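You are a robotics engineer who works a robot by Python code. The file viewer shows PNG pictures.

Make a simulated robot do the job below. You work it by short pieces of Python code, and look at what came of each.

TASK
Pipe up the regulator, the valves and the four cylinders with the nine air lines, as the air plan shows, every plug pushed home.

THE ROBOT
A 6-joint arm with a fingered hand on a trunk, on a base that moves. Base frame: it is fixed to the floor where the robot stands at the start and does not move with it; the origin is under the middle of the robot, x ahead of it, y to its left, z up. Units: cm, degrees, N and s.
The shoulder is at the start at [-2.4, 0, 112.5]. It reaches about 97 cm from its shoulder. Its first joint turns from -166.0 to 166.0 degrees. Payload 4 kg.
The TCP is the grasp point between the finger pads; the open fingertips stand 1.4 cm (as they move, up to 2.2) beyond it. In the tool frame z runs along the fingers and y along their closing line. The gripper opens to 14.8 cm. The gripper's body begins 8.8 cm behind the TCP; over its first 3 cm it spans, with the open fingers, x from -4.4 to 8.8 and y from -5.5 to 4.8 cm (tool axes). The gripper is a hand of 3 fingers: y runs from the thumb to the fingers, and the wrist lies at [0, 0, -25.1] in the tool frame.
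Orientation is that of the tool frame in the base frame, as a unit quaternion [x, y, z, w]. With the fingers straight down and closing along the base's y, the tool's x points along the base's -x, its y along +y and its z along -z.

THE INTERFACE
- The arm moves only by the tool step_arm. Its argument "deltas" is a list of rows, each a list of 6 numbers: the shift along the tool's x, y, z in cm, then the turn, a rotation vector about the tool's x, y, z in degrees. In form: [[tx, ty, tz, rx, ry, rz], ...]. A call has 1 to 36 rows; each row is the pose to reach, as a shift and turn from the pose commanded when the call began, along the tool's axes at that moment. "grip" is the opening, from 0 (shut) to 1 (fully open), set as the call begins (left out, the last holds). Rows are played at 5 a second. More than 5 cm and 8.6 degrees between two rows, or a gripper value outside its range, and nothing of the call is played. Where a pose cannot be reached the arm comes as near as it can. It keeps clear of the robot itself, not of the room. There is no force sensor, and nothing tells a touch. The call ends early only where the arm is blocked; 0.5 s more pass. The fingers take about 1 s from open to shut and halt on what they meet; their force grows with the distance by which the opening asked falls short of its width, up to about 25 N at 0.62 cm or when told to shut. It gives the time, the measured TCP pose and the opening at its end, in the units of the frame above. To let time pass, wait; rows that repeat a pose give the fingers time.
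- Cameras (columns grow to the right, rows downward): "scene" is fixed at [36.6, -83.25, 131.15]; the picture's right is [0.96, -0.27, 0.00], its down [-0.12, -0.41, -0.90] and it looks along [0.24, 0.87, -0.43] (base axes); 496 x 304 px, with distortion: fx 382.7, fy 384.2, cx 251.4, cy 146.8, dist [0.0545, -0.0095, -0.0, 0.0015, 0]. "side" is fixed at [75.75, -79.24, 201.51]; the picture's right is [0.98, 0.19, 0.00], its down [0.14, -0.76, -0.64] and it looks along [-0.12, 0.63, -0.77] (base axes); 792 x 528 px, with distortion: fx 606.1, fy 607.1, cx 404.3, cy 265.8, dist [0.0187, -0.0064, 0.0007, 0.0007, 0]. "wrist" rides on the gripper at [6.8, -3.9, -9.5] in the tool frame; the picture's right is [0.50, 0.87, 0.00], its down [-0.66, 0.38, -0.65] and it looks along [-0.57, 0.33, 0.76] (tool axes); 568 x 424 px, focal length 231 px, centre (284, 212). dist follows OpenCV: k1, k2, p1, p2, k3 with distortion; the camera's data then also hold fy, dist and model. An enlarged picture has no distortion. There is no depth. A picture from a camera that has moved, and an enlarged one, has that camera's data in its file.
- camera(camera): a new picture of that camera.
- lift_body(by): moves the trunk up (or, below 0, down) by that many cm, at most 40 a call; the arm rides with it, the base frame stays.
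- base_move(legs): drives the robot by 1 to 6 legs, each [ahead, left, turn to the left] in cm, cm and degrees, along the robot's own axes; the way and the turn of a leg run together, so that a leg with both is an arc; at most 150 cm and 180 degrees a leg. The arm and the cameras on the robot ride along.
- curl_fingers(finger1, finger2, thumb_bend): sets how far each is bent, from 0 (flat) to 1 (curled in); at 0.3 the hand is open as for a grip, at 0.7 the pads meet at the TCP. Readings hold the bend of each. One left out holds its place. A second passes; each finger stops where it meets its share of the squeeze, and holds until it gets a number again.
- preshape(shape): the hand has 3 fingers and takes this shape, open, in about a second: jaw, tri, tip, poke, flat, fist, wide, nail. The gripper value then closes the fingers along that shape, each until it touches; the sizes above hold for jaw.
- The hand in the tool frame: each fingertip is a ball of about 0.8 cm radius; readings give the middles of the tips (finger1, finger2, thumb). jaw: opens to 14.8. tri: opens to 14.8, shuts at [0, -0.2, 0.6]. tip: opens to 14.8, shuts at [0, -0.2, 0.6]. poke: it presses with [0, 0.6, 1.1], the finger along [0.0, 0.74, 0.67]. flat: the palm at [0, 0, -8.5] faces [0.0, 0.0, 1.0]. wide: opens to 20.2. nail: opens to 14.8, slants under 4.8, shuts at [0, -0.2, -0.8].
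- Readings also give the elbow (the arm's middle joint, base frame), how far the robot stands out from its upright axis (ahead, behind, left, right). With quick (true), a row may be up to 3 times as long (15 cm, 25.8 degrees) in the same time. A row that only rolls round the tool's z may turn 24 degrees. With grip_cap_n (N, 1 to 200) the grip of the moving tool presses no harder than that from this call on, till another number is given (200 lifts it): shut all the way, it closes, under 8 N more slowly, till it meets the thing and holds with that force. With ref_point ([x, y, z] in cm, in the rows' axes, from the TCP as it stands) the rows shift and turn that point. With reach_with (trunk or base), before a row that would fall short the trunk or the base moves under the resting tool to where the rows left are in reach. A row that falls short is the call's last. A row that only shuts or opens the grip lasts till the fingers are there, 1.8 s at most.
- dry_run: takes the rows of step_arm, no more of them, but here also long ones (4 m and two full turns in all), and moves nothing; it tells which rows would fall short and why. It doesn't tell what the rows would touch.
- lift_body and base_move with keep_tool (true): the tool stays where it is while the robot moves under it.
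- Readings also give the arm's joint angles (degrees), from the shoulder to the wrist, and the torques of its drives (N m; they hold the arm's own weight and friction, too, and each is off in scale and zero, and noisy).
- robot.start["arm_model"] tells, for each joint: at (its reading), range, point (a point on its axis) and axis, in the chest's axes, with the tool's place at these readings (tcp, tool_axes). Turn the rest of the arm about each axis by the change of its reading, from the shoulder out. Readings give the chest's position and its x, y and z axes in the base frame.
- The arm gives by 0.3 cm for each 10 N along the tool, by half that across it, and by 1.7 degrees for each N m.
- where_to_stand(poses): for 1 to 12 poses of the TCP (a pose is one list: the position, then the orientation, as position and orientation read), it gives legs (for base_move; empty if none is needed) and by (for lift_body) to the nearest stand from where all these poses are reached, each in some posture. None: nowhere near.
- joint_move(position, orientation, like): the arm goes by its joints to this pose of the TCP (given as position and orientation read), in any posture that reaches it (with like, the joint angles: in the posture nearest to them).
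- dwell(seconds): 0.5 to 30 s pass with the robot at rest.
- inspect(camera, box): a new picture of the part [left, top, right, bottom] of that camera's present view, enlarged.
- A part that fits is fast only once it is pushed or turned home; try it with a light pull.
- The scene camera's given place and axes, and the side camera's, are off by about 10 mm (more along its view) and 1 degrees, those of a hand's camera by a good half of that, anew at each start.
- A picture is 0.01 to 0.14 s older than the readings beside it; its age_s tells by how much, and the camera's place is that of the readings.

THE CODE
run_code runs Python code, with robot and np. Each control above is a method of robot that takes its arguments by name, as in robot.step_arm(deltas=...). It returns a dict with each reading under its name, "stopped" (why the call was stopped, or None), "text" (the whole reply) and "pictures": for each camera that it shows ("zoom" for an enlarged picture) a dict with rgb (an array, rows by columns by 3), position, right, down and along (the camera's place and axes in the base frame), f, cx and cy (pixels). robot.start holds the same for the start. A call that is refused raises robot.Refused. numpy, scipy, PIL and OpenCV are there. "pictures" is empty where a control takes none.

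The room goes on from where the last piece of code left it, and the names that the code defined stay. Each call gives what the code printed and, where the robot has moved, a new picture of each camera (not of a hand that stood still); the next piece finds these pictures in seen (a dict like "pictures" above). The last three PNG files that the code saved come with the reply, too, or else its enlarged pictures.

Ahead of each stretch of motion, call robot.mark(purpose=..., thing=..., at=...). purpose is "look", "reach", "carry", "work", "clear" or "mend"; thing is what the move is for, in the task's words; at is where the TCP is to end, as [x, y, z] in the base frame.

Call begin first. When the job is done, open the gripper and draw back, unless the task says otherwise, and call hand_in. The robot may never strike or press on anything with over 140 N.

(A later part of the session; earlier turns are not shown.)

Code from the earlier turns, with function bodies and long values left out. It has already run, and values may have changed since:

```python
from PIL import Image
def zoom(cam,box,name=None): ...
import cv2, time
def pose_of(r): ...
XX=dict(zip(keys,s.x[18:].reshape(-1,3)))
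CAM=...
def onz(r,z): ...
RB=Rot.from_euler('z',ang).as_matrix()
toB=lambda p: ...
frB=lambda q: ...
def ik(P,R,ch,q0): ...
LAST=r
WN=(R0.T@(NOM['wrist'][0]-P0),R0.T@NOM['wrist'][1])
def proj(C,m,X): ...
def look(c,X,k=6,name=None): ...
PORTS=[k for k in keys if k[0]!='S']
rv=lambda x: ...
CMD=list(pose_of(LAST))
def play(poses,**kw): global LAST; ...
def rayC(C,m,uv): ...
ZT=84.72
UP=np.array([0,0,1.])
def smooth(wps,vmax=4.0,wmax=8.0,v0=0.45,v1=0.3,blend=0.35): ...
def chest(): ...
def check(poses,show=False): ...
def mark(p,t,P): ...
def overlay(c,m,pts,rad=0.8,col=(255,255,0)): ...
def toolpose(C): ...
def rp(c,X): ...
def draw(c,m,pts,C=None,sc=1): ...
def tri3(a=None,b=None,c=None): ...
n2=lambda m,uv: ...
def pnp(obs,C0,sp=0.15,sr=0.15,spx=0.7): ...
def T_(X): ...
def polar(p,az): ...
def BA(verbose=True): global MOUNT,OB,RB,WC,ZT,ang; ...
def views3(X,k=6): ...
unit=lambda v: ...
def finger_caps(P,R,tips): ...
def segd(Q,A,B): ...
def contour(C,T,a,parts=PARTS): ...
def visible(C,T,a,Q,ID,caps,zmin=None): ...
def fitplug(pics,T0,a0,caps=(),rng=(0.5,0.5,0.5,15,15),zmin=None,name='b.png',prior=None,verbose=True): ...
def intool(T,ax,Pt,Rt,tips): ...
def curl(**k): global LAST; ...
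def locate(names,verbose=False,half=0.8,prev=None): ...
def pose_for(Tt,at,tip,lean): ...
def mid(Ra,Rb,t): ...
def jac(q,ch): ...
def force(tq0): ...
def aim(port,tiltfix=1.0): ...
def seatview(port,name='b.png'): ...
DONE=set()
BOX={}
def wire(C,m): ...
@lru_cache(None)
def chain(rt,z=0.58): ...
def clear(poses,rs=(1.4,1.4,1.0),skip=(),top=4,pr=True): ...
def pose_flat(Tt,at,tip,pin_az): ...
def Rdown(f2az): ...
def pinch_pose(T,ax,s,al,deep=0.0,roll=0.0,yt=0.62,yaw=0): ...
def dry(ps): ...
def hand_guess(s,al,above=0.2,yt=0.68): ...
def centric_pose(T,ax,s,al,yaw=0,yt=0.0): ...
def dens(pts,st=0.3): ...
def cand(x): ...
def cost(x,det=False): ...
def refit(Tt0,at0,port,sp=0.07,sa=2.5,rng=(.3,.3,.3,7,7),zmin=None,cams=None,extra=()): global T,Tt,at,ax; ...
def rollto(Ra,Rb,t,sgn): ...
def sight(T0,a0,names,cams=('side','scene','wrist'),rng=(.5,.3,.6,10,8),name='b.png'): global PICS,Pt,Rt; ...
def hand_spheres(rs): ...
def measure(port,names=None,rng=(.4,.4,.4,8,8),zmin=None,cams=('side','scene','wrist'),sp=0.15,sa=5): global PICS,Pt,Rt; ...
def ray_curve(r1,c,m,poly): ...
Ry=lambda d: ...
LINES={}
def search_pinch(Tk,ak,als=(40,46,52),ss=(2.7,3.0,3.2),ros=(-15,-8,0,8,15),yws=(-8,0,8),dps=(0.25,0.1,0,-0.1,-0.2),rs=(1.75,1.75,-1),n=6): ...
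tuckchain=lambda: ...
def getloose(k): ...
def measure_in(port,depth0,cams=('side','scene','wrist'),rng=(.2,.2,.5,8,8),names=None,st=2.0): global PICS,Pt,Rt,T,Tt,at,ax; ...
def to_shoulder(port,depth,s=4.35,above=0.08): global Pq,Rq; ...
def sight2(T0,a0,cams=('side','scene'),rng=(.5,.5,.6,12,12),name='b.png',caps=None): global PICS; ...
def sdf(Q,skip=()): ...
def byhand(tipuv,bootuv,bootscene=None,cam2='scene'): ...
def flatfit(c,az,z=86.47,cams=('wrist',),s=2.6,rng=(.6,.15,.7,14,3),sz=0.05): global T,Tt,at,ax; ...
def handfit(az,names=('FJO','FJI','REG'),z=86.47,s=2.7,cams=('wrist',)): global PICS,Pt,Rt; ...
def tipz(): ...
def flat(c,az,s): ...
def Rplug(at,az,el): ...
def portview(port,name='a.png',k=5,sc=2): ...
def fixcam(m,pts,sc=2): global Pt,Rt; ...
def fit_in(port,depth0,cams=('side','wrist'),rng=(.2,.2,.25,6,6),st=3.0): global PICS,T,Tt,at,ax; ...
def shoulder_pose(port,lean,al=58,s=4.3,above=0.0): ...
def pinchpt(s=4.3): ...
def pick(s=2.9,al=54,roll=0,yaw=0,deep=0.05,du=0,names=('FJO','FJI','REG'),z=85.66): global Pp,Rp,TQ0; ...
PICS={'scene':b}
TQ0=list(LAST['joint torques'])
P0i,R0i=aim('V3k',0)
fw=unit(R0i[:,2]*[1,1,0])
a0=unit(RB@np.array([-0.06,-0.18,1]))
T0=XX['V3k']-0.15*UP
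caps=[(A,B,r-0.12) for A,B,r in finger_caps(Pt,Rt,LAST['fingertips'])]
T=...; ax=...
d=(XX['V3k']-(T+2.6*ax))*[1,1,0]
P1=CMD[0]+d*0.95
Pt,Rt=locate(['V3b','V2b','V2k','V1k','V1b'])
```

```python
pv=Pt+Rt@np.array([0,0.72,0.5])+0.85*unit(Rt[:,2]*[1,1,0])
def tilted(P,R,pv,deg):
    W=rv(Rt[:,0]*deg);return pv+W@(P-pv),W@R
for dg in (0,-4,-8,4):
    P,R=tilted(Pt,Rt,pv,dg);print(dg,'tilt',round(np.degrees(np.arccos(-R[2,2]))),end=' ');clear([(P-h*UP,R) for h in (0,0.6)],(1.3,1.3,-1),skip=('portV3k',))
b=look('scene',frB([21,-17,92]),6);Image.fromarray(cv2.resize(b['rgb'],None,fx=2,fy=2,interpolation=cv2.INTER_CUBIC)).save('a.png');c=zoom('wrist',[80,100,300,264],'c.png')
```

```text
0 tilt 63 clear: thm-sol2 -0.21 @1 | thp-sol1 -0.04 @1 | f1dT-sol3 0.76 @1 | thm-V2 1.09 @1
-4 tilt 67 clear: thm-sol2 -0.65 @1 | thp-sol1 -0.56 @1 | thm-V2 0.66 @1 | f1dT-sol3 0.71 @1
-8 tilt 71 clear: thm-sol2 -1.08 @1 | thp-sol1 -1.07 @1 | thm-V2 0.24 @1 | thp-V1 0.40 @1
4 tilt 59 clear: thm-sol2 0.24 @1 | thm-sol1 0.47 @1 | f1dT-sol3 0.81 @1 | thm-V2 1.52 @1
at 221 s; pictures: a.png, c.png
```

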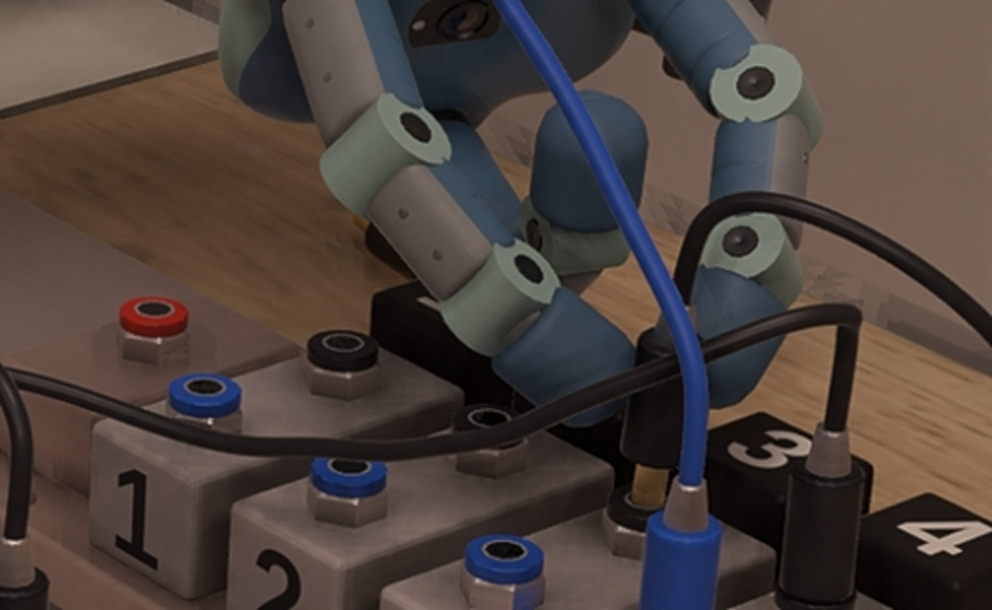

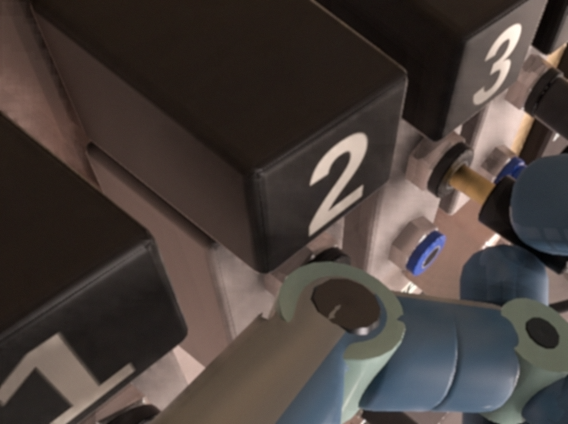

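```python
W=rv(Rt[:,0]*5);off=Pt-CMD[0]
P1=pv+W@(Pt-pv)-off+RB@[-0.04,0.12,0];R1=W@CMD[1]
play([(P1-0.05*UP,R1),(P1-0.2*UP,R1),(P1-0.38*UP,R1)])
print('F',force(TQ0))
Pt,Rt=locate(['V3b','V2b','V2k','V1k','V1b']);fit_in('V3k',0.45,cams=('side','scene','wrist'),st=8,rng=(.2,.2,.3,9,9))
```

```text
t 222.3 stopped None TCP(B) [ 19.259 -21.549  92.66 ] err [-0.127  0.008  0.107] [ 0.18   0.203 -0.14 ] gap 3.2
  tips [[0.67, 0.61, 0.5], [-0.47, 0.67, 0.3], [0.04, 2.7, -3.75]] q [-2.7, 55.7, 0.0, 68.1, -52.0, 83.9, 137.8] tq [0.56, -24.99, -0.06, -6.74, -0.65, 0.41, 0.11]
F [-0.074 -0.249  0.411]
seen ['V3b']
pnp 1 maxerr 0.01 bad []
true-cmd [ 0.026 -0.18   0.08 ] [ 0.129  0.105 -0.147]
fit x [-0.165 -0.097  0.12  -9.214 -3.605] score [0.31, 0.35, 0.4] n [52, 64, 20] tip(B) [ 18.878 -23.373  90.621] axis(B) [-0.062 -0.158  0.985]
tip in tool [ 0.022 -0.782  2.53 ] axis [ 0.026  0.923 -0.383] alpha 67.46914643700539
  s 2.08 dist 1.47 x 0.59 above 1.34
  s 2.18 dist 1.60 x -0.55 above 1.50
  s 5.62 dist 4.47 x -0.13 above 4.46
tip-port [-0.022  0.025 -0.312] tilt [-3.553 -9.079]
at 222 s; pictures: scene, wrist, side, b.png
```

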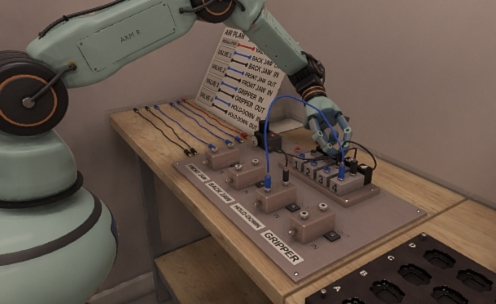

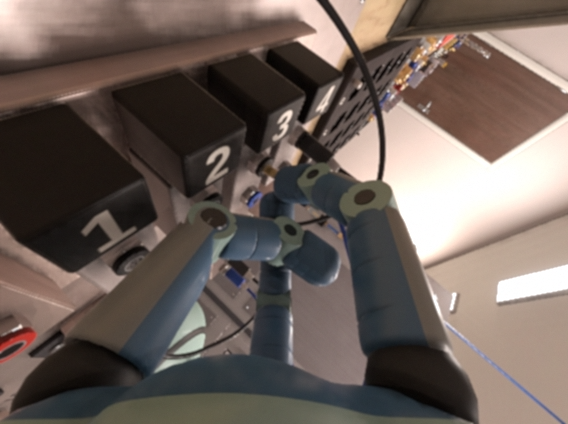

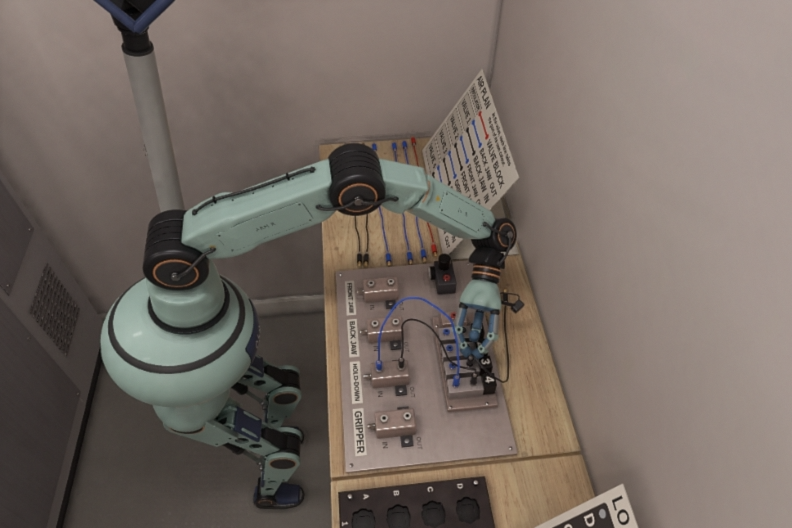

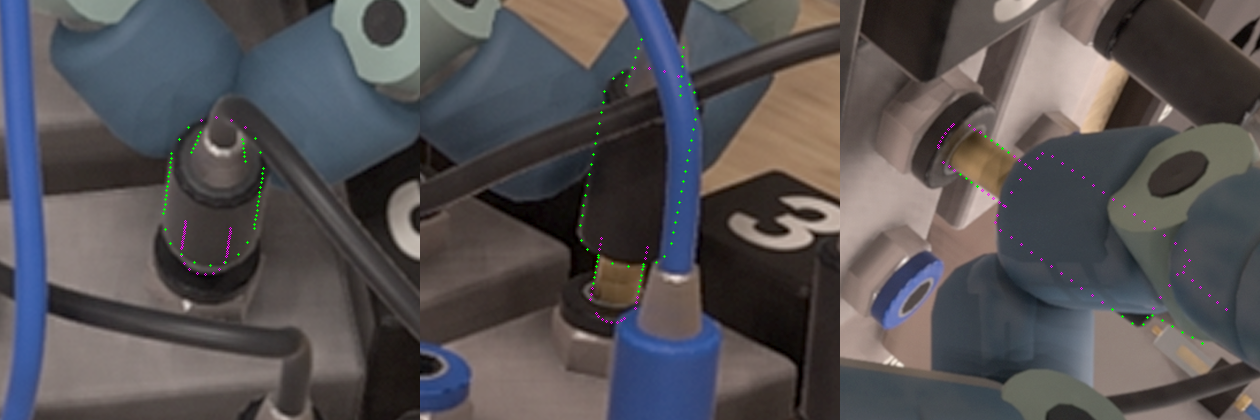

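```python
fw=unit(Rt[:,2]*[1,1,0])
Pq,Rq=shoulder_pose('V3k',70,55,s=4.3,above=0.0)
mark('mend','black line plug standing loose in V3 black: new hold at its shoulder',Pq)
play([(CMD[0]-0.3*fw+0.25*UP,CMD[1])])
curl(finger1=0.638,finger2=0.638)
ps=smooth([((CMD[0]+Pq)/2+0.55*UP-0.3*fw,mid(CMD[1],Rq,0.6)),(Pq,Rq)],vmax=1.2);check(ps);clear(ps,(2,2,-1),skip=('portV3k',))
play(ps);TQ0=list(LAST['joint torques'])
Pt,Rt=locate(['V3b','V2b','V2k','V1k','V1b']);fit_in('V3k',0.3,cams=('side','scene','wrist'),st=15,rng=(.25,.25,.2,13,13));pinchpt()
```

```text
t 222.9 stopped None TCP(B) [ 19.533 -21.372  92.8  ] err [ 0.046 -0.096 -0.003] [ 0.13   0.055 -0.185] gap 3.04
  tips [[0.67, 0.61, 0.5], [-0.47, 0.67, 0.3], [-0.07, 2.63, -3.57]] q [-3.0, 55.7, 0.0, 67.5, -51.8, 84.3, 137.6] tq [0.03, -24.37, -0.23, -6.99, -0.74, 0.47, 0.08]
t 223.9 None bend [0.63, 0.63, 0.99] tips [[1.86, 1.0, 0.54], [-1.72, 1.02, 0.62], [0.02, 2.69, -3.47]] err [ 0.036 -0.094 -0.003] tq [0.33, -24.82, -0.02, -7.09, -0.68, 0.42, 0.08]
rows 5 ik err 0.00 min [ -3.  52.   0.  68. -52.  81. 134.] max [ -1.  55.   0.  71. -51.  84. 137.] end [ -1.  52.   0.  71. -51.  81. 134.]
clear: thm-sol1 1.20 @0 | thm-sol2 1.22 @0 | f1dT-sol3 1.83 @0 | f2dT-linek1 1.85 @4
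t 225.2 stopped None TCP(B) [ 18.764 -23.27   94.72 ] err [-0.069 -0.076  0.105] [-0.039 -0.035  0.166] gap 3.27
  tips [[1.86, 1.0, 0.54], [-1.78, 1.0, 0.59], [0.02, 2.69, -3.47]] q [-0.7, 51.5, 0.0, 71.4, -51.0, 81.3, 134.1] tq [0.54, -23.97, -0.02, -7.24, -0.59, 0.33, 0.1]
seen ['V3b', 'V2b', 'V2k', 'V1k', 'V1b']
pnp 5 maxerr 0.30 bad []
true-cmd [ 0.116 -0.036  0.018] [-0.168 -0.106  0.227]
fit x [-0.183 -0.084  0.012 -8.673 -3.137] score [0.34, 0.35, 0.42] n [52, 64, 67] tip(B) [ 18.88  -23.402  90.66 ] axis(B) [-0.054 -0.149  0.987]
tip in tool [-0.017 -3.152  2.424] axis [ 0.002  0.901 -0.434] alpha 64.26664359746209
  s 4.56 dist 1.87 x 1.87 above -0.11
  s 4.53 dist 1.78 x -1.77 above -0.15
  s 7.82 dist 2.77 x 0.02 above 2.77
tip-port [-0.02  -0.004 -0.273] tilt [-3.097 -8.562]
pinch point: s 4.17 above 0.12 side 0.01
at 225 s; pictures: scene, wrist, side, b.png
```

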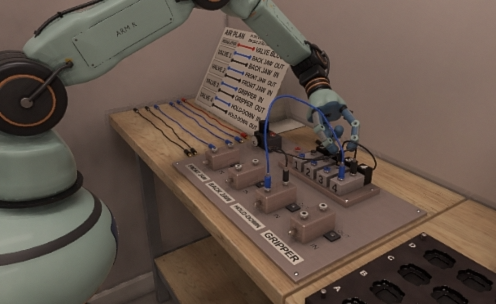

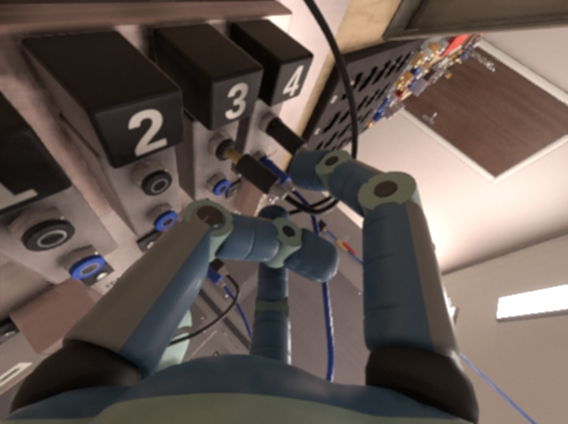

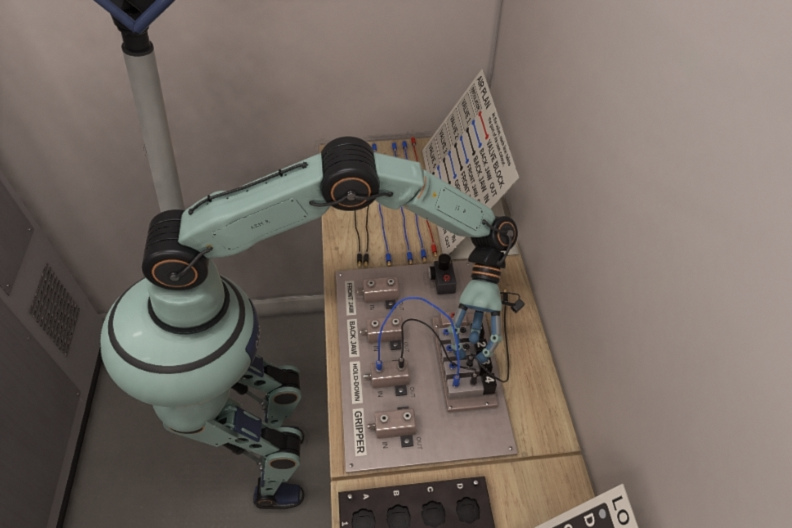

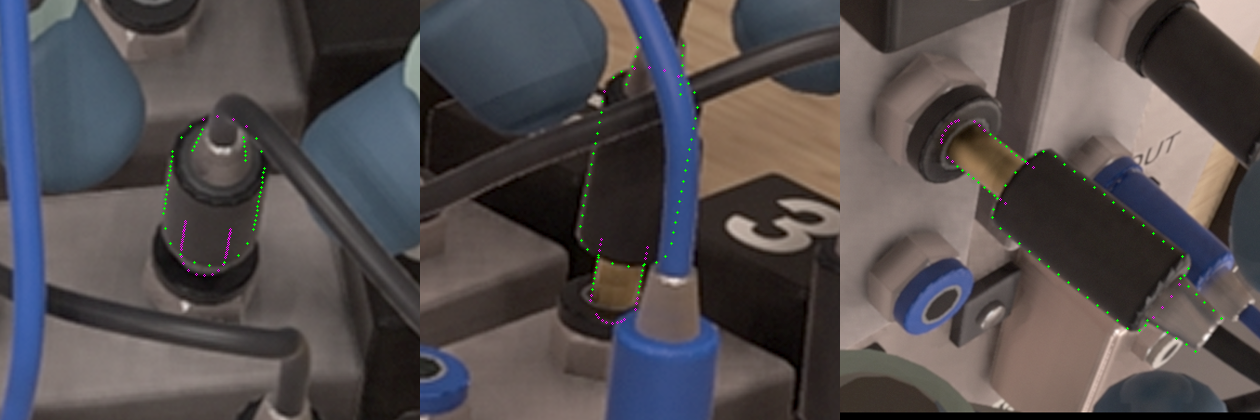

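```python
def press(port,s=4.3,above=-0.13,h1=-1.0):
    """from open fingers beside the boot (T,ax,Pt,Rt fresh): close, straighten, press"""
    global Pq,Rq,Pt,Rt
    Rq=CMD[1].copy();fw=unit(Rt[:,2]*[1,1,0])
    d=T+s*ax-above*fw-(Pt+Rt@np.array([0,0.55,0.5]));P1=CMD[0]+d
    if np.linalg.norm(d)>0.1: play([(P1,Rq)])
    else: P1=CMD[0].copy()
    curl(finger1=0.76,finger2=0.76);print('F',force(TQ0))
    back=(XX[port]-(T+s*ax))*[1,1,0];Pq=P1+back*0.9
    play([(P1+back*0.6-0.05*UP,Rq)]+[(Pq+UP*h,Rq) for h in (-0.25,-0.6,h1)]);print('F',force(TQ0))
    Pt,Rt=locate([k for k in sorted(PORTS,key=lambda k:np.linalg.norm(XX[k]-XX[port])) if k!=port and k not in DONE][:7])
    fit_in(port,0.8,cams=('wrist',),rng=(.2,.2,.45,6,6))
press('V3k',h1=-0.9)
```

```text
t 225.9 stopped None TCP(B) [ 18.723 -23.54   94.76 ] err [-0.01  -0.09   0.037] [-0.088 -0.182  0.117] gap 3.27
  tips [[1.86, 1.0, 0.54], [-1.78, 1.0, 0.59], [0.02, 2.69, -3.47]] q [-0.5, 51.1, 0.0, 71.9, -51.2, 81.0, 134.2] tq [0.12, -23.74, -0.25, -6.98, -0.68, 0.53, 0.11]
t 227.0 None bend [0.71, 0.71, 1.0] tips [[0.78, 0.24, 0.25], [-0.83, 0.15, 0.26], [0.02, 2.69, -3.47]] err [-0.027 -0.043  0.237] tq [0.38, -22.07, -0.02, -6.35, -0.11, 0.0, 0.07]
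F [ 0.465 -0.029  2.995]
t 228.2 stopped None TCP(B) [ 19.078 -22.895  94.38 ] err [ 0.117 -0.027  0.557] [-0.348 -0.151  0.016] gap 2.99
  tips [[0.81, 0.47, 0.36], [-0.7, 0.41, 0.28], [0.02, 2.69, -3.47]] q [-1.1, 52.3, 0.0, 70.5, -51.0, 81.8, 134.4] tq [0.1, -16.57, -0.29, -4.6, 1.1, -1.34, 0.04]
F [ 0.111  0.264 12.009]
seen ['V3b', 'V2k', 'V1b']
pnp 3 maxerr 0.12 bad []
true-cmd [ 0.145 -0.082  0.525] [-0.401 -0.199  0.124]
fit x [ 0.043 -0.007  0.164  2.685 -0.805] score [0.44] n [40] tip(B) [ 18.91  -23.412  90.299] axis(B) [-0.014  0.047  0.999]
tip in tool [-0.05  -3.043  2.716] axis [-0.023  0.799 -0.601] alpha 53.07052907026038
  s 4.20 dist 0.99 x 0.96 above -0.23
  s 4.24 dist 0.57 x -0.55 above -0.13
  s 8.30 dist 1.52 x 0.26 above 1.50
tip-port [ 0.01  -0.013 -0.634] tilt [-0.804  2.682]
at 228 s; pictures: scene, wrist, side, b.png
```

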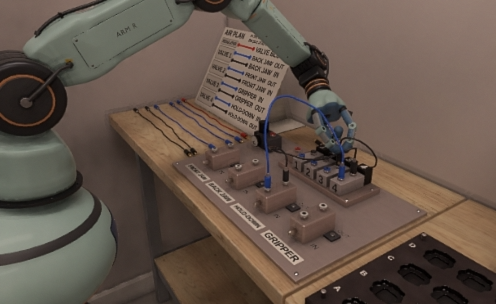

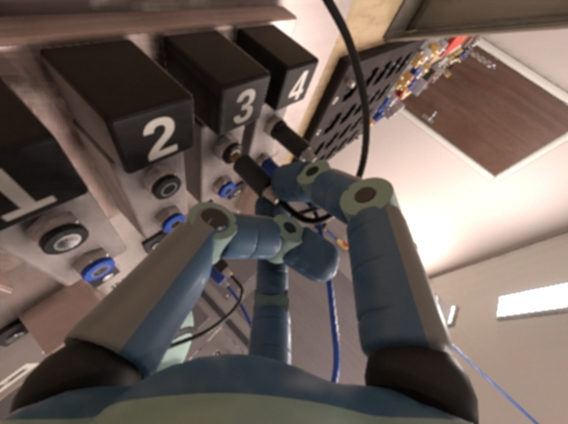

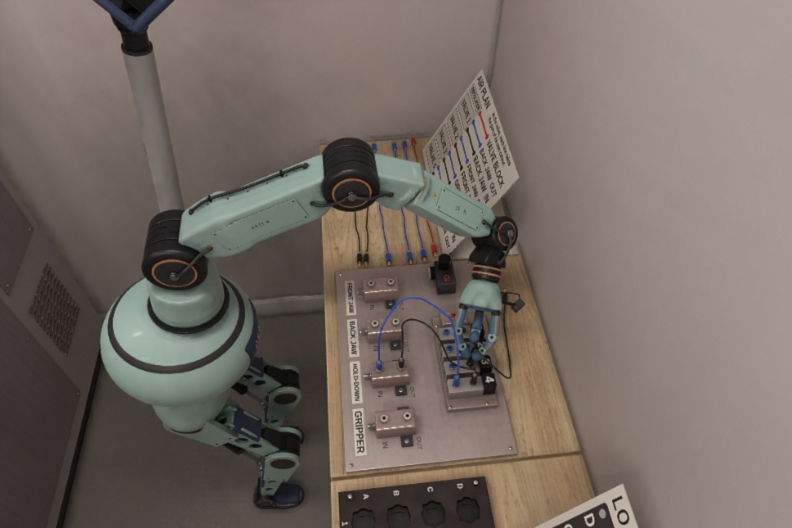

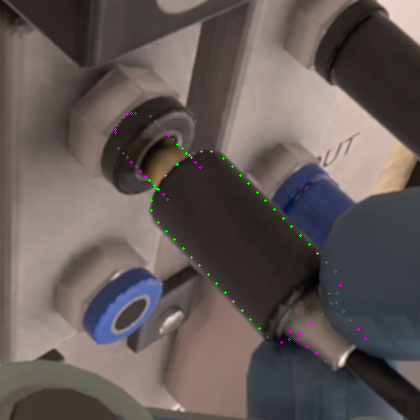

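```python
def home(port,hs=(-1.2,-1.55,-1.85),shift=None):
    global Pq
    if shift is None: shift=-(ax*[1,1,0])*3.0
    Pq=Pq+shift
    play([(Pq+UP*h,Rq) for h in hs]);print('F',force(TQ0));seatview(port,'a.png')
def pull(port,up=1.45):
    fw=unit(Rq[:,2]*[1,1,0]);P0=CMD[0].copy()
    play([(P0+UP*up*t+fw*0.25*t,Rq) for t in (0.45,0.85,1.0)]);print('F',force(TQ0));seatview(port,'b.png')
home('V3k')
```

```text
t 229.3 stopped None TCP(B) [ 18.953 -22.993  93.56 ] err [-0.049  0.015  0.687] [-0.301 -0.33  -0.034] gap 3.17
  tips [[0.79, 0.75, 0.29], [-0.75, 0.6, 0.35], [0.01, 2.66, -3.74]] q [-1.0, 53.1, 0.0, 70.4, -51.2, 81.2, 135.0] tq [-0.44, -15.29, -0.04, -4.52, 1.42, -1.92, 0.04]
F [-0.858 -0.355 14.467]
at 229 s; pictures: scene, wrist, side, a.png
```

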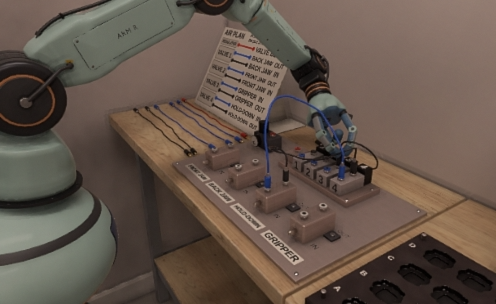

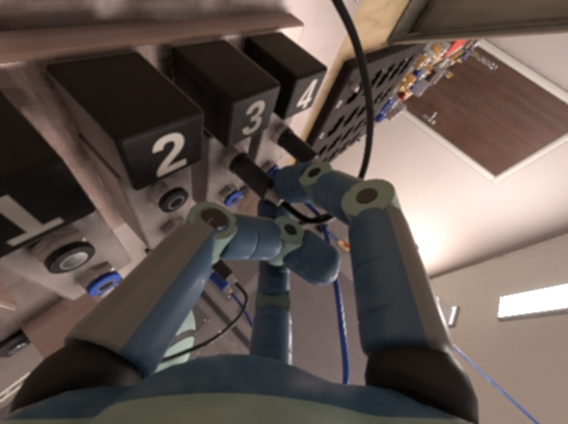

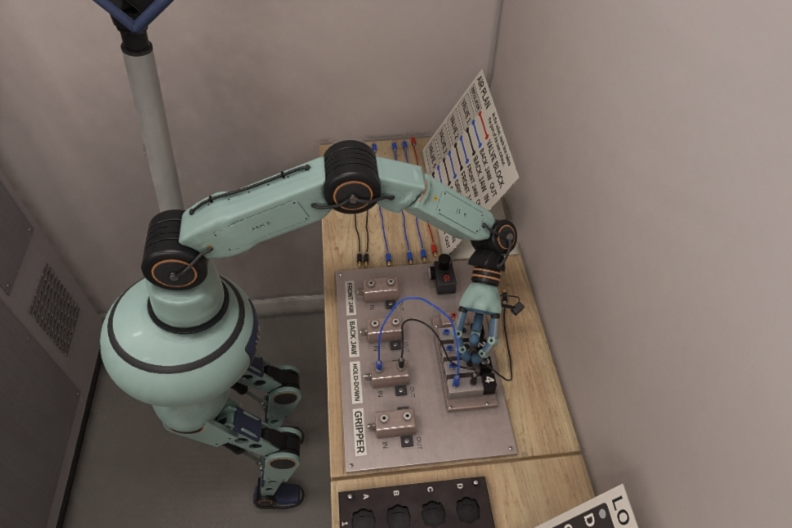

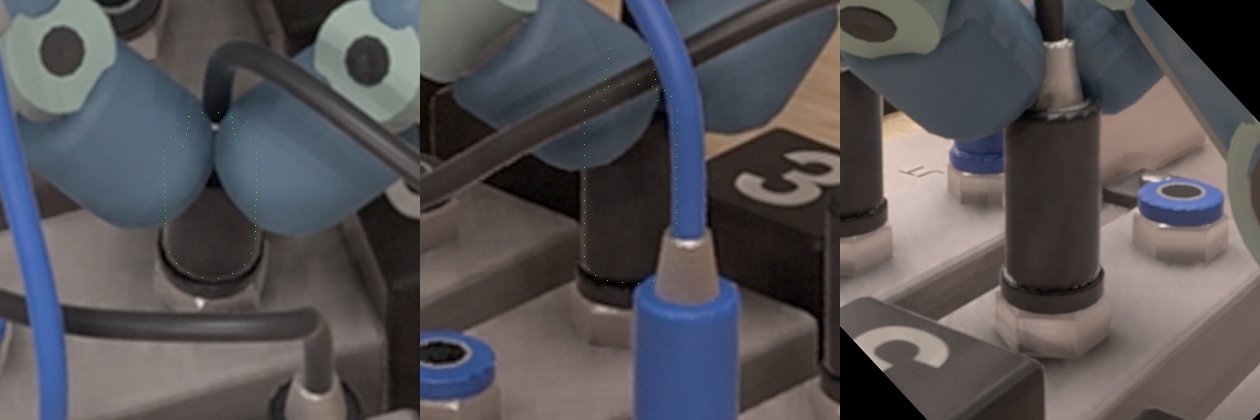

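```python
play([(Pq-2.1*UP,Rq)]);print('F',force(TQ0))
pull('V3k',1.5)
b=look('scene',frB([27,-8,90]),4);Image.fromarray(cv2.resize(b['rgb'],None,fx=2,fy=2,interpolation=cv2.INTER_CUBIC)).save('a.png');a=look('side',frB([27,-14,90]),3.2,'c.png')
```

```text
t 230.0 stopped None TCP(B) [ 18.858 -22.964  93.34 ] err [-0.145  0.045  0.717] [-0.674 -0.149  0.066] gap 3.14
  tips [[0.79, 0.69, 0.22], [-0.62, 0.66, 0.29], [0.01, 2.66, -3.74]] q [-1.0, 53.3, 0.0, 70.3, -51.3, 81.2, 135.1] tq [-0.83, -14.19, -0.07, -3.34, 1.82, -2.34, 0.14]
F [-0.71  -0.435 17.346]
t 231.0 stopped None TCP(B) [ 19.015 -23.305  94.02 ] err [ 0.098 -0.061 -0.103] [-0.072 -0.132  0.219] gap 3.31
  tips [[0.79, 0.07, 0.23], [-0.84, 0.06, 0.16], [0.01, 2.66, -3.74]] q [-0.6, 52.2, 0.0, 70.9, -51.1, 81.2, 134.2] tq [-0.49, -26.22, -0.53, -8.2, -1.16, 0.29, 0.13]
F [-1.997 -0.891 -2.858]
at 231 s; pictures: scene, wrist, side, b.png, a.png, c.png
```

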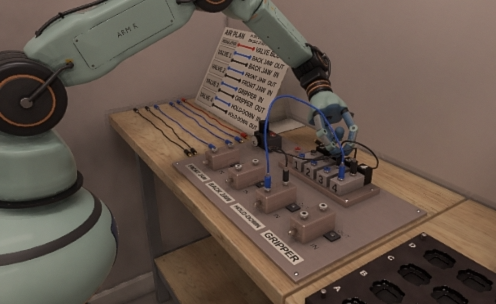

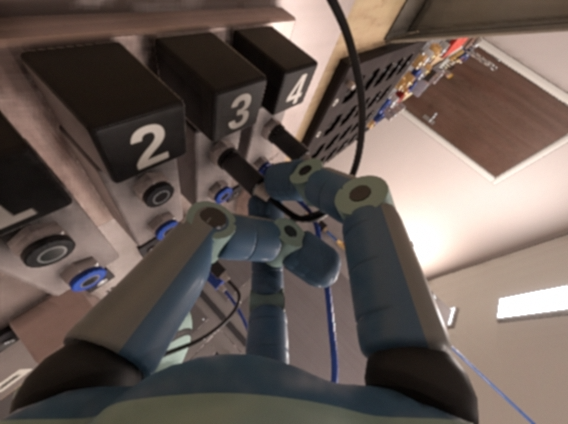

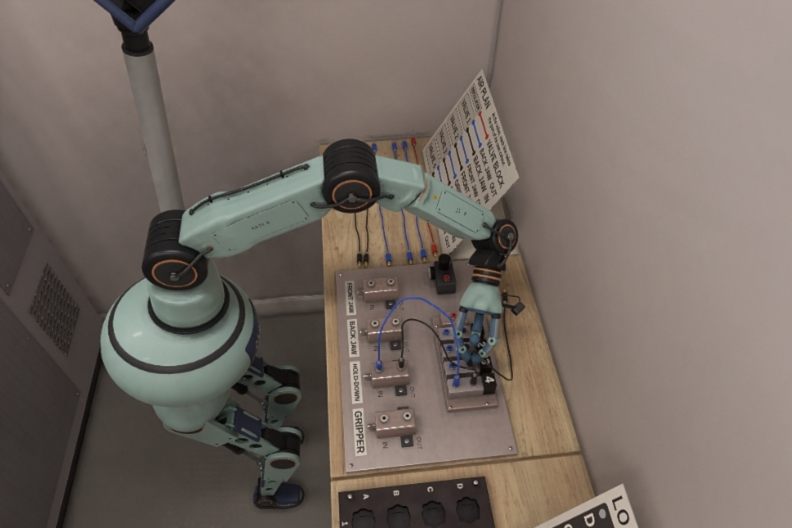

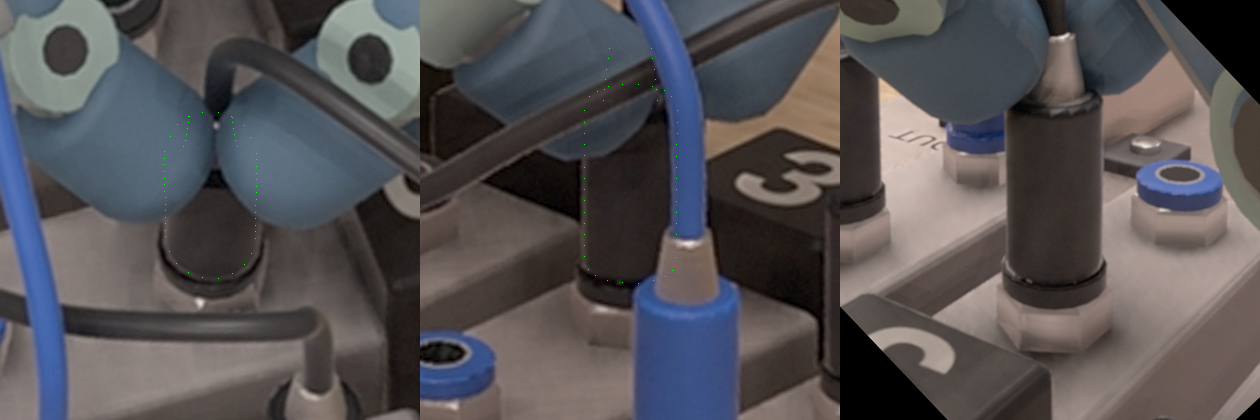

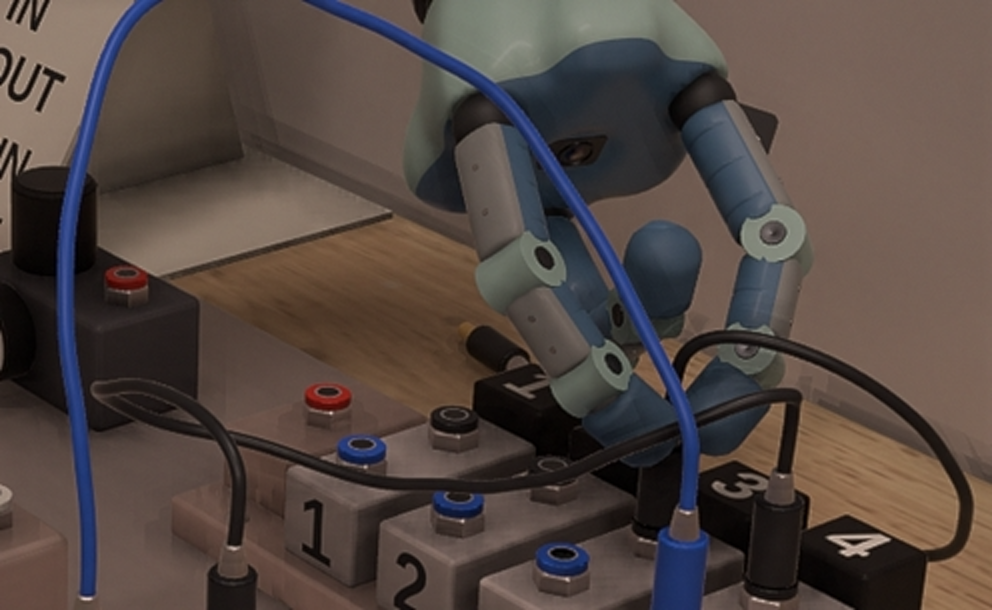

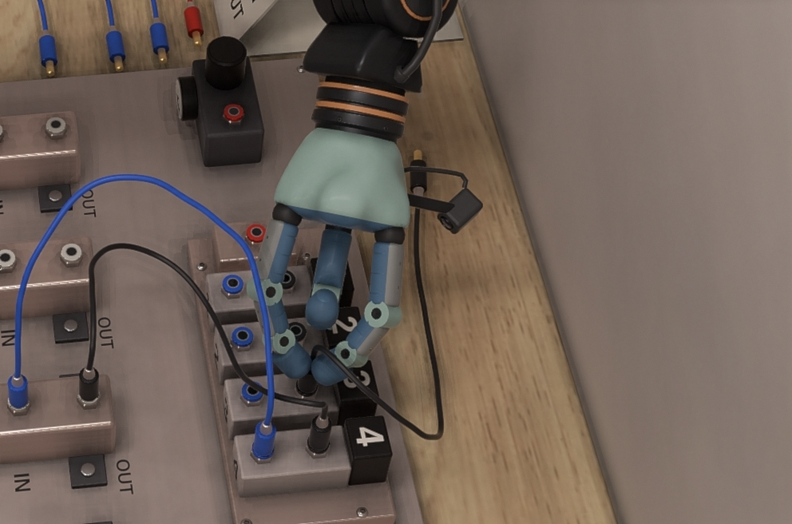

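```python
DONE.add('V3k')
t0=onz(rayC(CAM['side'],a,(418,150)),85.68);t1=onz(rayC(CAM['side'],a,(418,197)),85.68);print(toB(t0),toB(t1))
Tk,ak=sight2(t0,unit(t1-t0),name='b.png',rng=(.5,.4,.6,10,8));print('az',np.degrees(np.arctan2(*(ak@RB)[1::-1])))
for al in (48,54,60):
  for yw in (0,-4):
    P,R=pinch_pose(Tk,ak,3.0,al,-0.1,0,0.65,yw);print(al,yw,end=' ');clear([(P,R)],(1.85,1.85,-1),skip=('table',))
print(tuckchain())
```

```text
[31.853 -1.368 85.68 ] [30.916 -5.653 85.68 ]
fit x [-0.001  0.006  0.11  -1.254  1.117] score [0.39, 0.38] n [45, 72] tip(B) [31.805 -1.47  85.662] axis(B) [-0.192 -0.981  0.019]
az -101.07542826481625
48 0 clear: cam-wall -1.12 @0 | f2m-board 1.08 @0 | f2m-plate 2.28 @0 | palm-sol1 2.88 @0
48 -4 clear: cam-wall -0.78 @0 | f2m-board 0.97 @0 | f2m-plate 2.20 @0 | palm-sol1 2.65 @0
54 0 clear: cam-wall -1.34 @0 | f2m-board 1.31 @0 | f2m-plate 2.56 @0 | palm-sol1 3.74 @0
54 -4 clear: cam-wall -1.09 @0 | f2m-board 1.22 @0 | f2m-plate 2.52 @0 | palm-sol1 3.61 @0
60 0 clear: cam-wall -1.58 @0 | f2m-board 1.45 @0 | f2m-plate 2.89 @0 | f2p-sol1 4.63 @0
60 -4 clear: cam-wall -1.40 @0 | f2m-board 1.37 @0 | f2m-plate 2.89 @0 | palm-sol1 4.63 @0
@lru_cache(None)
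[[ 3.7   -9.35 ]
 [ 2.465 -4.042]
 [-0.726 -2.867]
 [-2.8   -3.6  ]]
at 231 s; pictures: b.png
```

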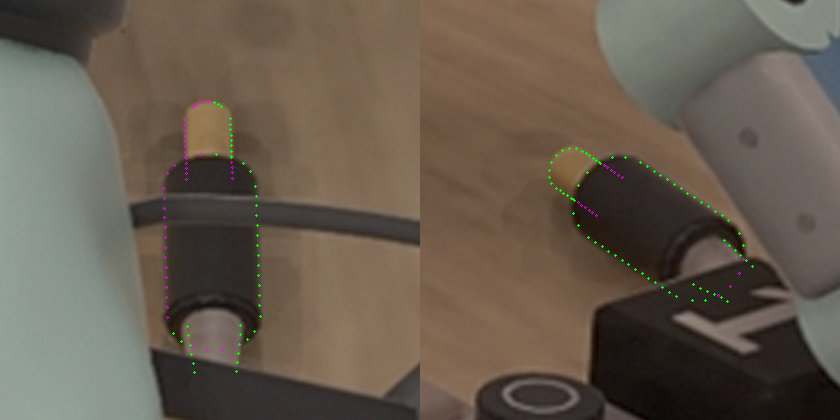

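```python
Pm,Rm=pose_of(LAST);cc=Pm+Rm@np.array([7.26,-4.16,-10.1])
s1=look('side',cc,6);im=s1['rgb'].copy()
Rw=Rm@WN[1];c0=Pm+Rm@np.array([6.8,-3.9,-9.5])
for dz in (0,-2.2):
    q=[c0+Rw@np.array([x,y,dz]) for x,y in ((-1.1,-1.1),(1.1,-1.1),(1.1,1.1),(-1.1,1.1))]
    cv2.polylines(im,[np.round(proj(CAM['side'],s1,np.array(q))).astype('i4')],True,(0,255,0),1)
Image.fromarray(im).save('a.png')
for uv in ((470,75),(545,300),(618,522)): print(toB(onz(rayC(CAM['side'],a,uv),ZT)))
print(toB(CAM['side'][0]),toB(CAM['scene'][0]))
w=robot.camera(camera='wrist')['pictures']['wrist'];z=zoom('wrist',[330,0,530,150],'b.png')
```

```text
[37.66   5.863 85.082]
[ 38.175 -15.106  85.082]
[ 38.536 -32.489  85.082]
[ -2.296 -86.061 201.739] [-39.269 -76.718 130.271]
at 231 s; pictures: a.png, b.png
```

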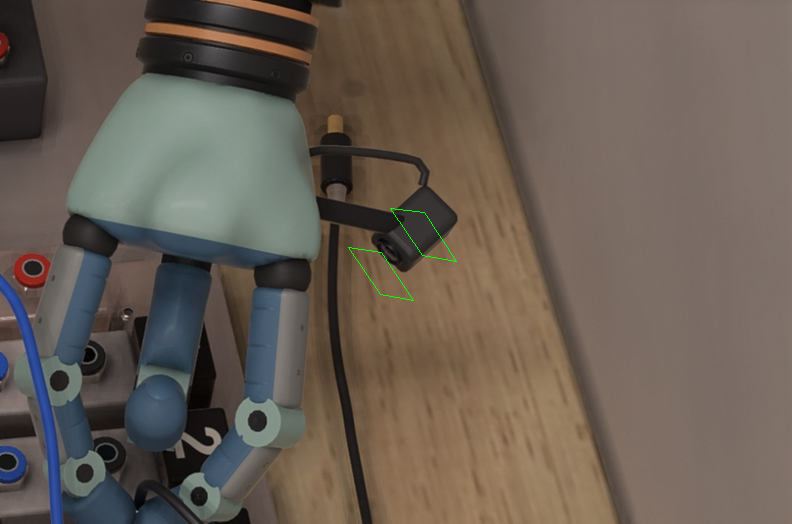

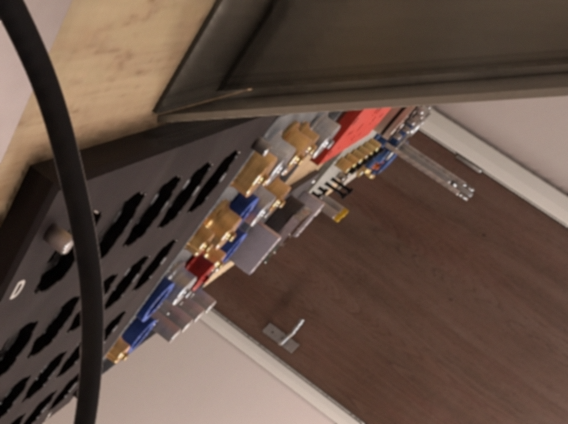

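```python
BOX['wall']=(38.0-0.4,60,-100,100,-100,100)   # camera sphere is 0.4 too big
BOX['wall']=(38.4,60,-100,100,-100,100)
LINES['k4']=dens([(18.9,-23.4,94.1),(19.2,-24,97),(22,-27,96.5),(25.5,-29,92),(28,-27,87),(28.8,-20,85.4),(30.2,-10,85.4),(30.9,-6,85.6)],0.4)
for yw in (-15,-20,-37):
    P,R=pinch_pose(Tk,ak,2.7,50,-0.5,0,0.65,yw);print(yw,end=' ');clear([(P,R)],(2,2,-1),skip=('table','linek4'));print(ik(P,R,chest(),np.array([10,60,0,50,30,60,70.])))
Pp,Rp=pinch_pose(Tk,ak,2.7,50,-0.5,0,0.65,-19)
Ra=CMD[1].copy();P0=CMD[0].copy()
wps=[(P0-2.5*Ra[:,2]+0.3*UP,Ra),(frB([23.5,-14,98.5]),mid(Ra,Rp,0.3)),(frB([28,-6.5,94.5]),mid(Ra,Rp,0.85)),(Pp+2.0*UP,Rp)]
ps=smooth(wps);print(check(ps));clear(ps[1:],(2,2,-1),top=6)
```

```text
-15 clear: cam-wall -0.13 @0 | f2m-board 1.09 @0 | f2p-plate 2.77 @0 | palm-sol1 3.39 @0
(array([12.178, 54.156,  0.   , 70.572, 53.791, 51.34 , 67.878]), np.float64(1.8882896456203367e-06))
-20 clear: cam-wall 0.40 @0 | f2m-board 1.06 @0 | f2p-plate 2.96 @0 | wrist-12-sol1 3.43 @0
(array([11.818, 52.332,  0.   , 74.64 , 56.999, 46.91 , 68.538]), np.float64(2.273822918719338e-06))
-37 clear: f2m-board 1.08 @0 | cam-wall 2.43 @0 | wrist-25-lineb2 2.48 @0 | wrist-12-sol1 3.36 @0
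(array([ 9.68 , 47.327,  0.   , 85.96 , 70.302, 32.615, 69.446]), np.float64(3.930050812572011e-06))
rows 15 ik err 0.00 min [ -2.  40.   0.  65. -50.  48.  70.] max [ 12.  52.   0.  78.  55.  83. 133.] end [12. 51.  0. 74. 55. 49. 70.]
True
clear: cam-wall 0.29 @13 | f1dT-table 2.07 @13 | f1dT-linek4 2.09 @13 | f2dT-plugV3k 2.58 @0 | f2d-board 2.60 @13 | f2m-plate 4.13 @13
at 231 s; pictures: none, as the robot has not moved
```

```python
Pp,Rp=pinch_pose(Tk,ak,2.7,50,-0.5,0,0.65,-23)
wps=[(P0-2.5*Ra[:,2]+0.3*UP,Ra),(frB([23.5,-14,98.5]),mid(Ra,Rp,0.3)),(frB([28,-6.5,94.5]),mid(Ra,Rp,0.85)),(Pp+1.7*UP,Rp)]
ps=smooth(wps);assert check(ps);clear(ps[1:],(2,2,-1),top=3)
mark('clear','black line plug in V3 black',wps[0][0])
curl(finger1=0.638,finger2=0.638)
mark('reach','rear black line, second plug',Pp)
play(ps)
T,ax=sight(Tk,ak,['REG','VB'],rng=(.5,.3,.5,10,5));print(tipz())
```

```text
rows 15 ik err 0.00 min [ -2.  39.   0.  65. -50.  45.  71.] max [ 12.  52.   0.  80.  58.  83. 133.] end [12. 50.  0. 77. 58. 45. 71.]
clear: cam-wall 0.73 @13 | f1dT-table 1.77 @13 | f1dT-linek4 1.79 @13
t 232.1 None bend [0.63, 0.63, 0.98] tips [[1.87, 0.97, 0.57], [-1.92, 1.07, 0.58], [-0.09, 2.66, -3.56]] err [ 0.092 -0.217  0.047] tq [0.51, -23.93, 0.37, -7.02, -0.66, 0.45, 0.16]
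t 235.5 stopped None TCP(B) [31.513 -4.028 88.76 ] err [ 0.121 -0.066  0.032] [-0.049  0.228  0.289] gap 3.26
  tips [[1.8, 1.06, 0.6], [-1.8, 1.08, 0.62], [-0.09, 2.66, -3.56]] q [11.7, 49.8, 0.0, 76.8, 57.3, 45.3, 70.9] tq [1.04, -24.39, -0.32, -6.77, 0.41, -0.03, 0.08]
seen []
true-cmd [ 0.131 -0.214 -0.139] [-0.051  0.088  0.151]
fit x [-0.002 -0.051  0.053 -0.075  1.25 ] score [0, 0.44, 0.38] n [0, 49, 59] tip(B) [31.794 -1.524 85.586] axis(B) [-0.191 -0.981  0.041]
[87.62 87.61]
at 236 s; pictures: scene, wrist, side, b.png
```

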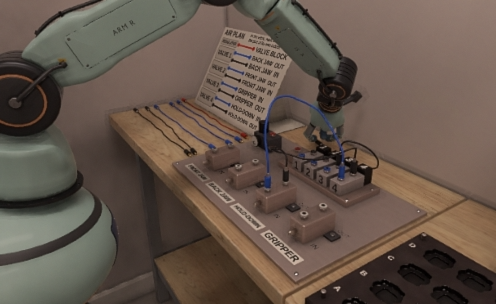

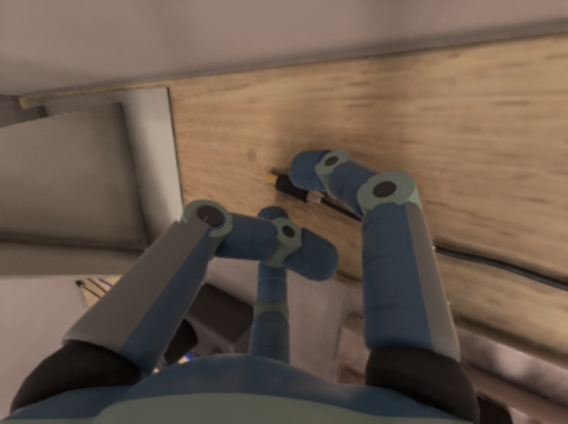

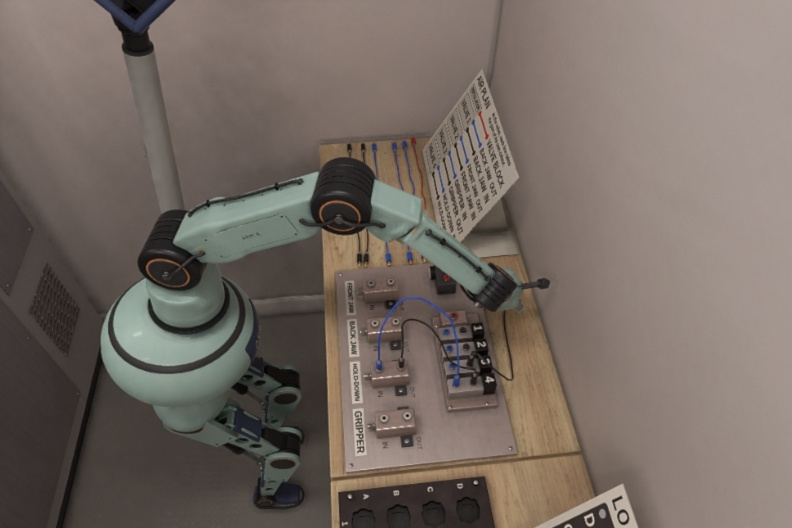

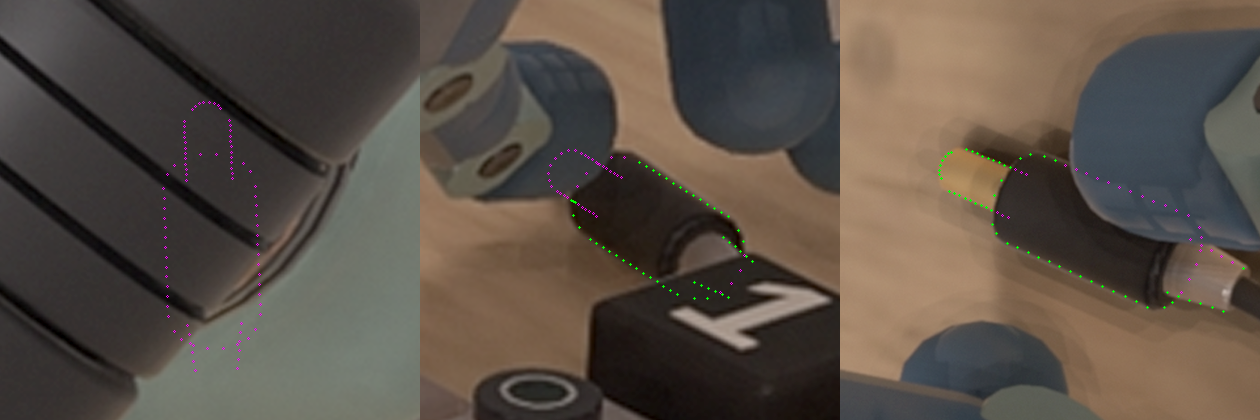

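```python
TQ0=list(LAST['joint torques']);off=Pt-CMD[0];Tk,ak=np.r_[T[:2],85.66],unit(ax*[1,1,0])
Pp,Rp=pinch_pose(Tk,ak,2.7,50,-0.35,0,0.65,-23);Pp=Pp-off
play([(Pp+UP*h,Rp) for h in (1.0,0.3,0)]);print('F',force(TQ0),tipz())
curl(finger1=0.76,finger2=0.76);print('F',force(TQ0),tipz())
pv=Tk+0.8*ak
def yawed(P,R,pv,deg): W=rv(UP*deg);return pv+W@(P-pv),W@R
mark('work','rear black line, second plug: turn it away from the wall',Pp)
play([yawed(Pp,Rp,pv,d) for d in (-5,-12,-16)])
handfit(-132,('REG','VB'),z=85.66,s=2.7)
```

```text
t 236.6 stopped None TCP(B) [31.272 -3.86  86.97 ] err [ 0.032 -0.036  0.005] [0.061 0.161 0.025] gap 3.26
  tips [[1.8, 1.06, 0.6], [-1.83, 0.96, 0.63], [-0.09, 2.66, -3.56]] q [11.9, 51.5, 0.0, 77.5, 61.1, 44.8, 66.7] tq [1.17, -23.21, -0.09, -6.89, 0.15, -0.02, 0.14]
F [0.568 0.329 0.701] [85.82 85.88]
t 237.8 None bend [0.68, 0.68, 1.0] tips [[1.14, 0.62, 0.38], [-1.19, 0.58, 0.49], [-0.02, 2.69, -3.74]] err [ 0.078 -0.092 -0.145] tq [1.11, -24.54, -0.67, -7.37, 0.41, 0.11, 0.09]
F [ 0.416  0.122 -1.126] [86.13 86.08]
t 238.8 stopped None TCP(B) [30.965 -3.599 87.04 ] err [0.127 0.056 0.075] [ 0.051  0.26  -0.306] gap 3.32
  tips [[1.24, 0.64, 0.32], [-1.19, 0.58, 0.49], [-0.07, 2.68, -3.86]] q [9.3, 46.4, 0.0, 88.9, 76.3, 31.0, 65.4] tq [1.11, -22.48, -0.1, -6.46, 0.2, 0.09, 0.03]
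seen []
true-cmd [ 0.089 -0.124 -0.017] [-0.061  0.269 -0.353]
fit x [ 0.212  0.03  -0.072  0.136 -0.782] score [0.36] n [55] tip(B) [32.635 -1.57  85.707] axis(B) [-0.671 -0.741 -0.014]
tip in tool [-0.608 -1.3    2.697] axis [ 0.143  0.769 -0.623] alpha 51.492539084463026
  s 3.24 dist 1.53 x 1.39 above 0.62
  s 2.74 dist 1.12 x -0.97 above 0.53
  s 7.22 dist 2.64 x -0.49 above 2.57
az -132.136295467907
at 239 s; pictures: scene, wrist, side, b.png
```

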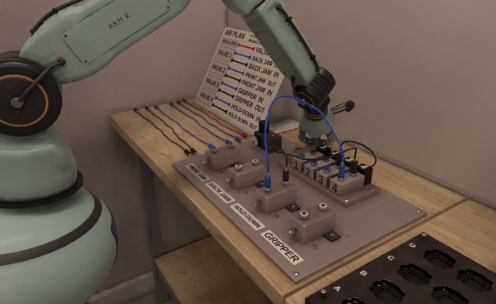

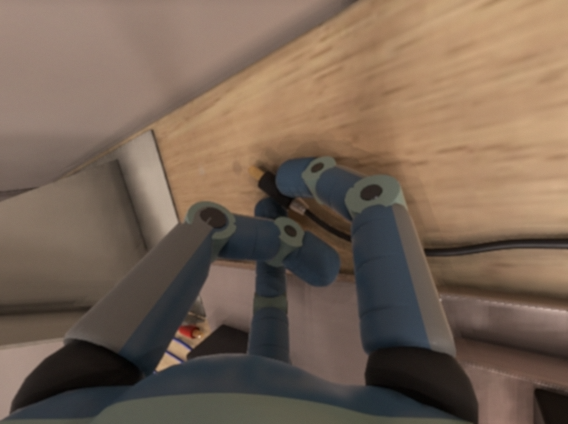

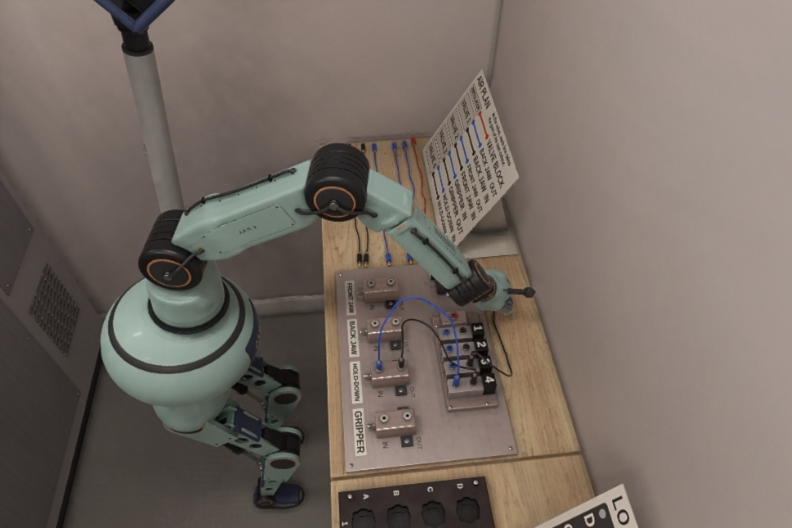

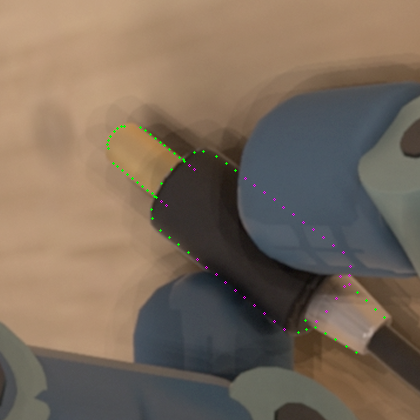

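```python
curl(finger1=0.645,finger2=0.645)
handfit(-120,('REG','VB'),z=85.66,s=2.9);print(tipz())
for al in (48,):
    P,R=pinch_pose(np.r_[T[:2],85.66],unit(ax*[1,1,0]),2.9,al,0,0,0.65,0);clear([(P,R)],(1.7,1.7,-1),skip=('table','linek4'))
```

```text
t 240.1 None bend [0.64, 0.65, 0.99] tips [[1.63, 0.89, 0.6], [-1.53, 0.92, 0.59], [-0.04, 2.74, -3.5]] err [0.118 0.027 0.045] tq [1.03, -22.64, -0.28, -6.98, 0.29, 0.07, 0.09]
seen []
true-cmd [ 0.068 -0.155 -0.053] [-0.108  0.289 -0.259]
fit x [  0.384  -0.021   0.205 -11.745   0.804] score [0.37] n [57] tip(B) [31.708 -1.177 85.623] axis(B) [-0.316 -0.949  0.014]
tip in tool [-1.51  -0.944  2.464] axis [ 0.528  0.644 -0.554] alpha 56.35959870925899
  s 3.87 dist 1.31 x 1.10 above 0.18
  s 2.23 dist 1.42 x -1.20 above 0.17
  s 6.45 dist 3.11 x -1.93 above 1.80
az -108.41548308976063
[85.98 85.97]
clear: cam-wall -0.16 @0 | f2m-board 0.53 @0 | f2p-plate 1.97 @0 | palm-sol1 2.31 @0
at 240 s; pictures: scene, wrist, side, b.png
```

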